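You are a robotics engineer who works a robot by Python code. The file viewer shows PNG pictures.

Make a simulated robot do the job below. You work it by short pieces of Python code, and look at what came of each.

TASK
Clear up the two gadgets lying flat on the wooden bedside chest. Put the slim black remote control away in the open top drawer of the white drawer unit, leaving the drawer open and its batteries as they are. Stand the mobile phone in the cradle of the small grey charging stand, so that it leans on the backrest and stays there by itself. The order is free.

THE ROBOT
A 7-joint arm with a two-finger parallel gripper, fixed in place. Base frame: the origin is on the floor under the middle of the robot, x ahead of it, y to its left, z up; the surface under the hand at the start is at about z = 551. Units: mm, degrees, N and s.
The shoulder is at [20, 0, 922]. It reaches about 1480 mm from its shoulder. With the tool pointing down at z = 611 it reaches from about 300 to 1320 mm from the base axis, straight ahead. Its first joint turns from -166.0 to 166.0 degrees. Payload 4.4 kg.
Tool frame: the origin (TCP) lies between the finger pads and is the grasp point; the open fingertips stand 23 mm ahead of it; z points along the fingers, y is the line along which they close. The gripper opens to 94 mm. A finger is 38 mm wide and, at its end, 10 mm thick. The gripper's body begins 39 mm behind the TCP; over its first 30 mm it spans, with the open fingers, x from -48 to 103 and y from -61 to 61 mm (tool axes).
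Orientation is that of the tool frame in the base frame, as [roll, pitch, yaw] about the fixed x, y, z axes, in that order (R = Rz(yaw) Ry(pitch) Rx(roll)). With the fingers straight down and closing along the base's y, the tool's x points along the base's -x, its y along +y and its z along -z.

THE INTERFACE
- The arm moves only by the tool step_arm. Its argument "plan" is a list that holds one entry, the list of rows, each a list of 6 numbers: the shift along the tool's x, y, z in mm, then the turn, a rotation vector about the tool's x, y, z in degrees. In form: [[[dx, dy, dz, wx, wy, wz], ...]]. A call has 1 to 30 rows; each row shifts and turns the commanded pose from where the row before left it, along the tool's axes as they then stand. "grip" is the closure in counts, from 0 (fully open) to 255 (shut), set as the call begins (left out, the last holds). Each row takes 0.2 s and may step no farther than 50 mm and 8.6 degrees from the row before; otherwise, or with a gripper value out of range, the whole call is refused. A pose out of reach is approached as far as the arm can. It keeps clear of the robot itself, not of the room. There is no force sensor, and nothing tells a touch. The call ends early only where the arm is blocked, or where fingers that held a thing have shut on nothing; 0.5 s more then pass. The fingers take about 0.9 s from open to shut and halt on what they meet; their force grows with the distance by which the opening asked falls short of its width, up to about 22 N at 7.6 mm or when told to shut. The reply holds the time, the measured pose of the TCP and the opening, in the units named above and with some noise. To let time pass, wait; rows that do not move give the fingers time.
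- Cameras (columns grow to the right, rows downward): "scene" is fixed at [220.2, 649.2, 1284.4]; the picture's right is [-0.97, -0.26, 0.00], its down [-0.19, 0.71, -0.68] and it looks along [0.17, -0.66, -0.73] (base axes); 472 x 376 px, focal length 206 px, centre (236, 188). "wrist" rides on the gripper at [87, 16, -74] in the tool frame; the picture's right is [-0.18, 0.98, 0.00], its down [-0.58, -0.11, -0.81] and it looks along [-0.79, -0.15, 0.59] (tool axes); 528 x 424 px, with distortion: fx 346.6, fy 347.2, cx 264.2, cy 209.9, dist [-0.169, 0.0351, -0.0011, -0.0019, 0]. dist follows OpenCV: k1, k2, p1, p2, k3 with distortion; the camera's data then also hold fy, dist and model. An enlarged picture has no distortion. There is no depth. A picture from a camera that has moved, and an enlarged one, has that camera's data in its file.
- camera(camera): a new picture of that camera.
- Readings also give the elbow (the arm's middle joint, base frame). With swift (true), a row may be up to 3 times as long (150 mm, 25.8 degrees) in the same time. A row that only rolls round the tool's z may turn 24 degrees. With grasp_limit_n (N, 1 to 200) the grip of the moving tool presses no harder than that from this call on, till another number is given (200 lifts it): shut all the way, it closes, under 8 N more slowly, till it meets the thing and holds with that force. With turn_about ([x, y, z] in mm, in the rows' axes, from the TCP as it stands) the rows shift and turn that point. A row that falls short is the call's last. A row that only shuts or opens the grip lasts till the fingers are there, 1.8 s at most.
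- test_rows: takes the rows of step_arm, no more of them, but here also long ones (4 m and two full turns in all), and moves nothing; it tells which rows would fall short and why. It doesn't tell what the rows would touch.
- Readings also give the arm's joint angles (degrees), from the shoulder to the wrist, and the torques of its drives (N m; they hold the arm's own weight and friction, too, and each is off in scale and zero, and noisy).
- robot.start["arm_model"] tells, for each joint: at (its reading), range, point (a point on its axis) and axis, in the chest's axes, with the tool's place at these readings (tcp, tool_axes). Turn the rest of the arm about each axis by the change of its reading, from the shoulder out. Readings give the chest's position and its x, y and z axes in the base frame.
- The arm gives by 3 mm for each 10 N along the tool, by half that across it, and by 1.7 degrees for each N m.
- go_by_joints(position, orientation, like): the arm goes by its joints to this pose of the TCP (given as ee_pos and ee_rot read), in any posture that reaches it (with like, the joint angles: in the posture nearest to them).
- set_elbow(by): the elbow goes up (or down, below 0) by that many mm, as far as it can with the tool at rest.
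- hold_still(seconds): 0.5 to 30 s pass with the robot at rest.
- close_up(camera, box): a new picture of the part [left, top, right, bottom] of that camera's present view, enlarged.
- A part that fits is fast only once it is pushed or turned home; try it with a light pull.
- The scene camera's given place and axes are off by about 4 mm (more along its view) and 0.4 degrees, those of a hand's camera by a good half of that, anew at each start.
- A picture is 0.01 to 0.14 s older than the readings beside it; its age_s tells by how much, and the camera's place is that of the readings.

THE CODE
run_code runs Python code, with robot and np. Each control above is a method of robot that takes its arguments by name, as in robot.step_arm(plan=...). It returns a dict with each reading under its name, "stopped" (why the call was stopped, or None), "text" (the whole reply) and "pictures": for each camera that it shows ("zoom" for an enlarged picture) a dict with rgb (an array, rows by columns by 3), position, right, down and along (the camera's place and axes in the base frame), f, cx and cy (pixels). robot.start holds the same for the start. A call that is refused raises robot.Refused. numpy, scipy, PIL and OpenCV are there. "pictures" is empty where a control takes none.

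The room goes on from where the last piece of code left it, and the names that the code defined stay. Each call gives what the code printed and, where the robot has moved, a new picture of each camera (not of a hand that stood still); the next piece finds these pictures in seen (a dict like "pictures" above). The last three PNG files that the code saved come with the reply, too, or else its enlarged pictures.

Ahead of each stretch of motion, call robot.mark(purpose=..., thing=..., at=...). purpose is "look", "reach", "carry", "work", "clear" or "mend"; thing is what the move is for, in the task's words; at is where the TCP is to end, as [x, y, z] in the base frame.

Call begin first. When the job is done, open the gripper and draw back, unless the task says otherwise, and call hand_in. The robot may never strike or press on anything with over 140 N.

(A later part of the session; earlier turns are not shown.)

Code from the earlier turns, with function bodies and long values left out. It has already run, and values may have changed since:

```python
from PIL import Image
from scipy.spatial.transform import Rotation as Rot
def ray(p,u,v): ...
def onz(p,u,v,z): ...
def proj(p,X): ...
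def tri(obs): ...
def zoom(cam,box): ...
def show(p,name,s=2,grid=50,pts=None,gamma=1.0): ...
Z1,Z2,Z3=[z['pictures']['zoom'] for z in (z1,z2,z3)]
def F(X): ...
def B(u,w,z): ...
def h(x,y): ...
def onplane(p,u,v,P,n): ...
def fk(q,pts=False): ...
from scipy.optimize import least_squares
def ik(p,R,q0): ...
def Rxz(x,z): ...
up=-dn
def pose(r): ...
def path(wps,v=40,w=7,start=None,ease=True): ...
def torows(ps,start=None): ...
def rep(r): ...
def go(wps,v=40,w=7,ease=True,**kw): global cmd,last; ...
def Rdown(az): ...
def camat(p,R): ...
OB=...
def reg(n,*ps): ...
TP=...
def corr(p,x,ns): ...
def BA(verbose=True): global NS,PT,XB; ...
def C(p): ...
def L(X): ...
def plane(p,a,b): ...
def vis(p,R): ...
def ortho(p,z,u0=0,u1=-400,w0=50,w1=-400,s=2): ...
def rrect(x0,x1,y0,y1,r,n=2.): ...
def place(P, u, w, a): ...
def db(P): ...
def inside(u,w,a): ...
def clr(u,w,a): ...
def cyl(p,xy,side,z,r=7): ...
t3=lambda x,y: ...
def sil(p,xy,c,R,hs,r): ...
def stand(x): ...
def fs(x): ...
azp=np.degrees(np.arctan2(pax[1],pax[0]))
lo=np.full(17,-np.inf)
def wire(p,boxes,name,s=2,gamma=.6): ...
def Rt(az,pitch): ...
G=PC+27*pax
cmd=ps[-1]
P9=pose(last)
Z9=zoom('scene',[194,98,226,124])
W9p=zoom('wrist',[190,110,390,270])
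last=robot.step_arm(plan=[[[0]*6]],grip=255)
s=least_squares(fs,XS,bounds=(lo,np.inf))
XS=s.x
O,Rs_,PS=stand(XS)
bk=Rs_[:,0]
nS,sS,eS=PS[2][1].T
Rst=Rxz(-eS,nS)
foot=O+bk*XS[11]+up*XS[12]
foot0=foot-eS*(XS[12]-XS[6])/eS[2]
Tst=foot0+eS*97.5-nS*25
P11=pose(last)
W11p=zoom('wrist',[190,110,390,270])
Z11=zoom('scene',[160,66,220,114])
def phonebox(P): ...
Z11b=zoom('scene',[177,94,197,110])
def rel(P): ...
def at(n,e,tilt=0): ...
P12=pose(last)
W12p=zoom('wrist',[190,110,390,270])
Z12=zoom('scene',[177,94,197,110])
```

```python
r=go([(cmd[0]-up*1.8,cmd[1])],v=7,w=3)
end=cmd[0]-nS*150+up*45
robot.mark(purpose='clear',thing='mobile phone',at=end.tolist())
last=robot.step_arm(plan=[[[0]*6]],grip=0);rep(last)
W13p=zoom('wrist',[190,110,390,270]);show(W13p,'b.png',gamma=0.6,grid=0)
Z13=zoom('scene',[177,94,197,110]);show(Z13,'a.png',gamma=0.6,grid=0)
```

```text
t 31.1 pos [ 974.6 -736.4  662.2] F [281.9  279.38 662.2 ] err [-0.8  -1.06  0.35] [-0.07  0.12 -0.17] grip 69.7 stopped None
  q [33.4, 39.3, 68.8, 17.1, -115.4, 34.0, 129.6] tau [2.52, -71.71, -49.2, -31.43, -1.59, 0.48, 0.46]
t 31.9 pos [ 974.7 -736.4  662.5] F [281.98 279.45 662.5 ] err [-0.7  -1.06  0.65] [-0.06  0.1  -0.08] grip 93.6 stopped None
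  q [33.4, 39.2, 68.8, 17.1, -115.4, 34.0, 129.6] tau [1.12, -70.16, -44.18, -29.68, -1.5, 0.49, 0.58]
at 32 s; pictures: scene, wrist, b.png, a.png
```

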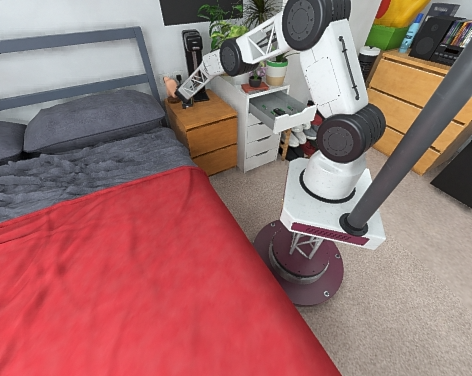

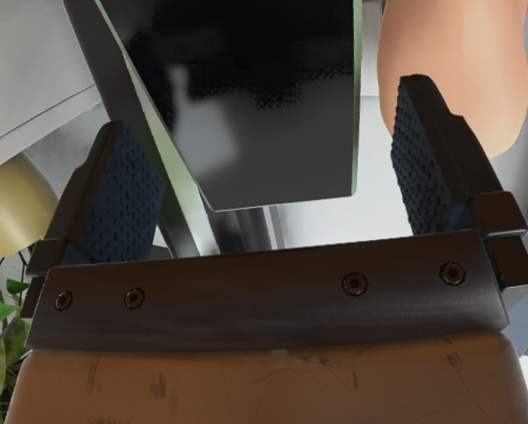

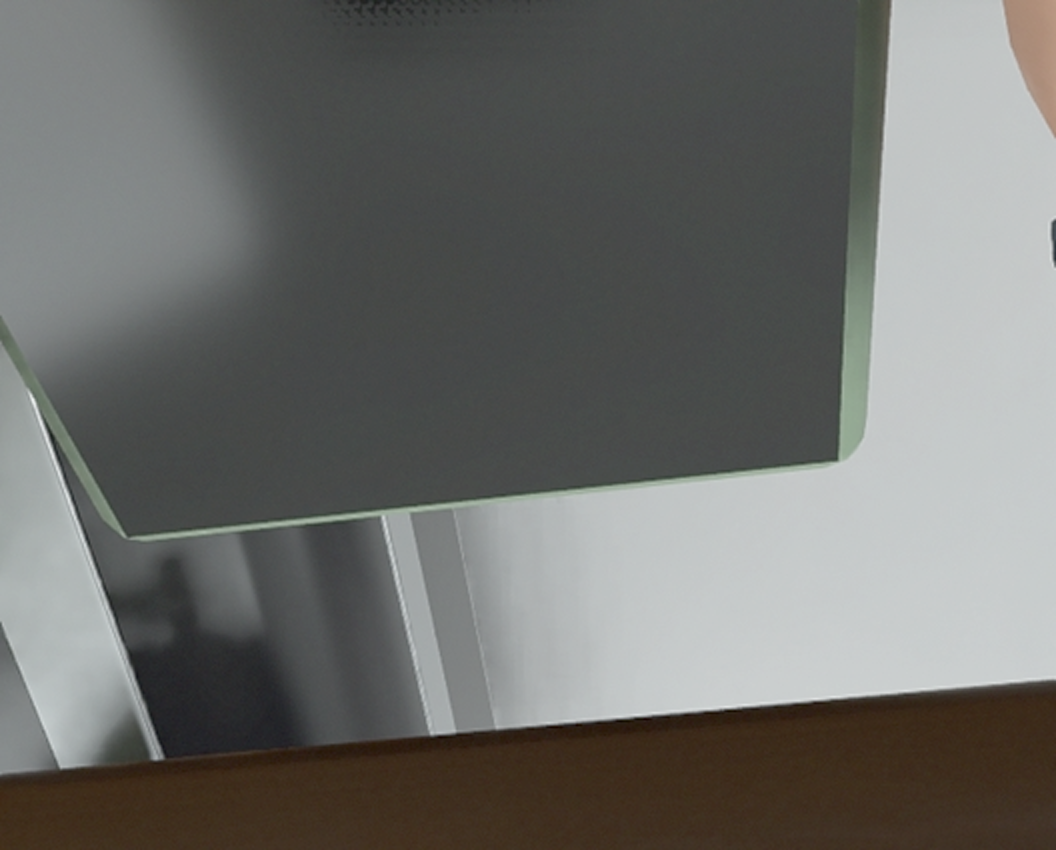

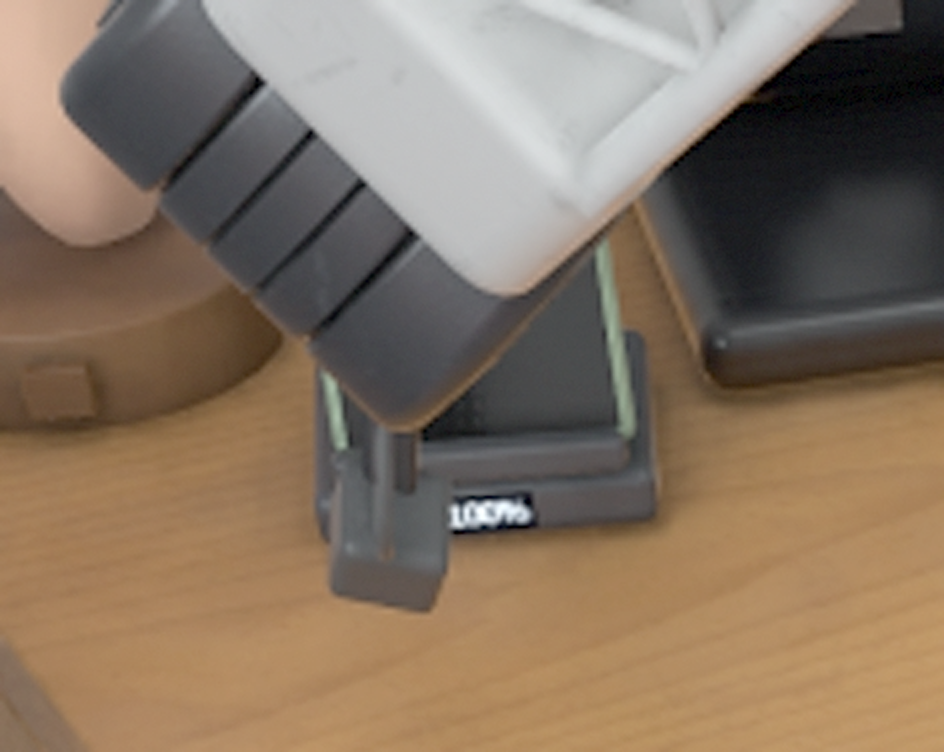

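```python
p0=cmd[0];end=p0-nS*160+up*130
robot.mark(purpose='clear',thing='mobile phone',at=end.tolist())
r=go([(p0-nS*45+up*10,cmd[1]),(end,cmd[1])],v=32,w=6)
Z14=zoom('scene',[160,68,230,124]);show(Z14,'a.png',gamma=0.7,grid=0)
Z15=zoom('scene',[244,80,322,142]);show(Z15,'b.png',grid=0)
Z16=zoom('scene',[130,20,330,190]);Image.fromarray(np.hstack([Z3['rgb'],Z16['rgb']])).resize((1416,564)).save('c.png')
```

```text
t 34.3 pos [ 909.6 -597.6  834.6] F [332.58 134.73 834.6 ] err [-0.76 -1.8  -0.84] [ 0.03  0.14 -0.08] grip 93.6 stopped None
  q [28.5, 9.1, 81.6, 34.3, -110.2, 37.6, 126.6] tau [1.25, -54.15, -46.64, -28.71, -1.41, 0.62, 0.63]
at 34 s; pictures: scene, wrist, a.png, b.png, c.png
```

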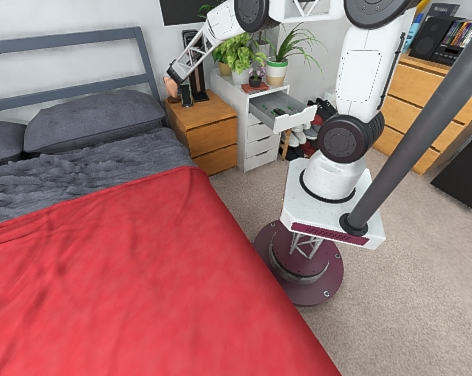

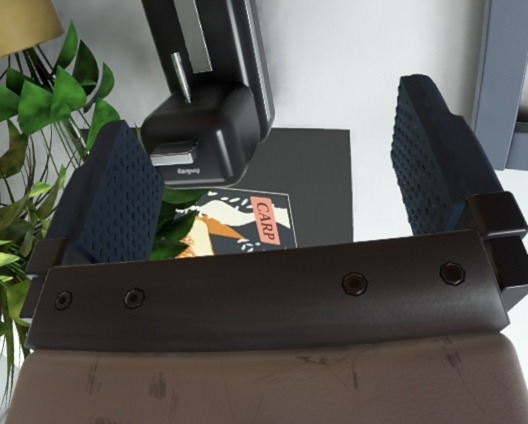

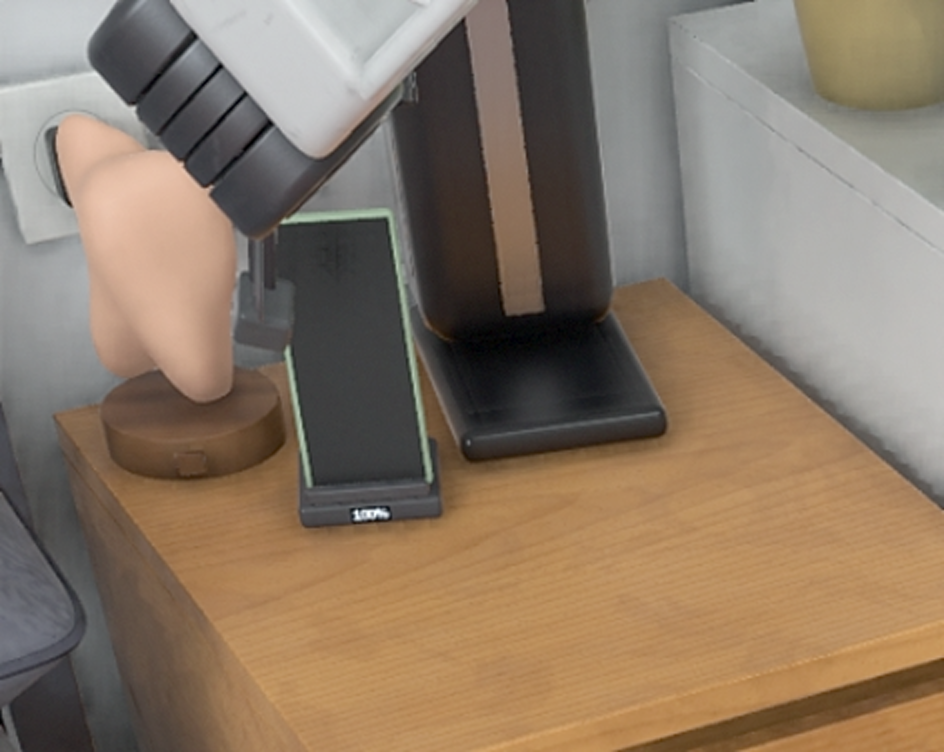

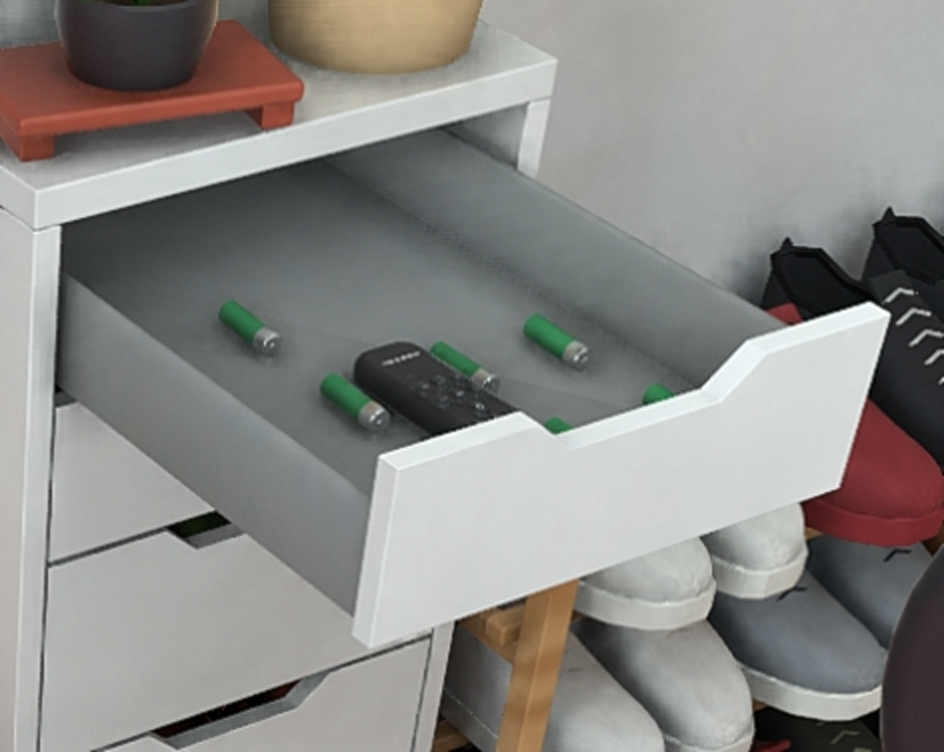

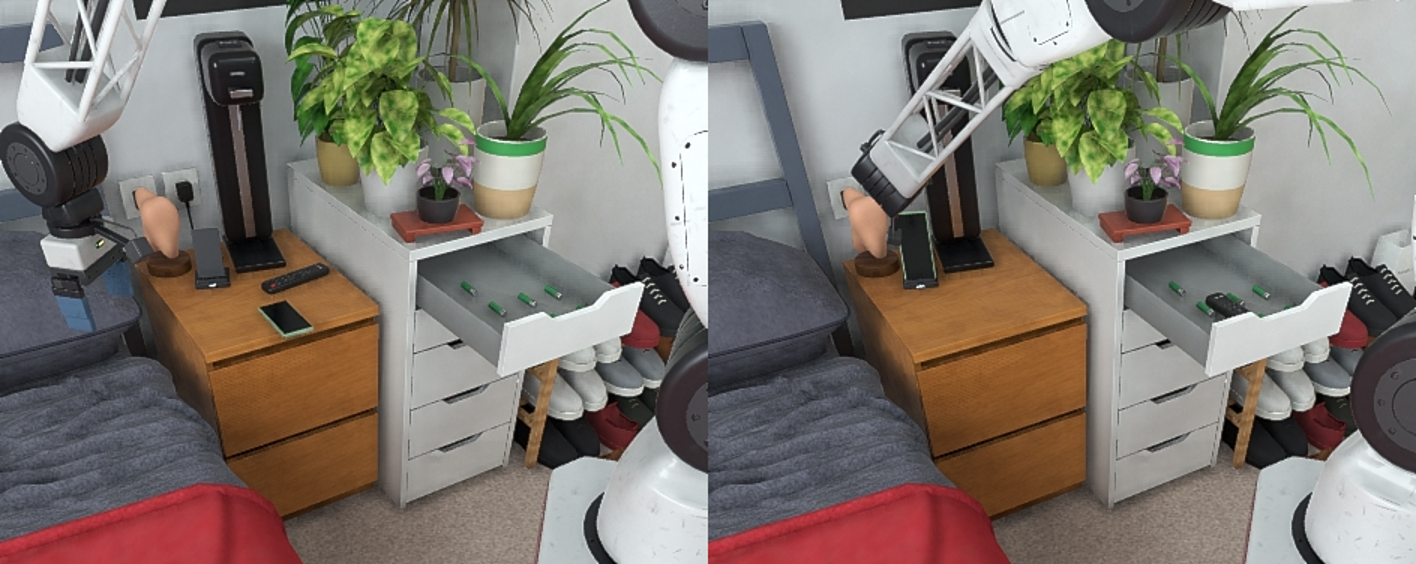

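Request:
hand_in()

```text
Handed in.
```

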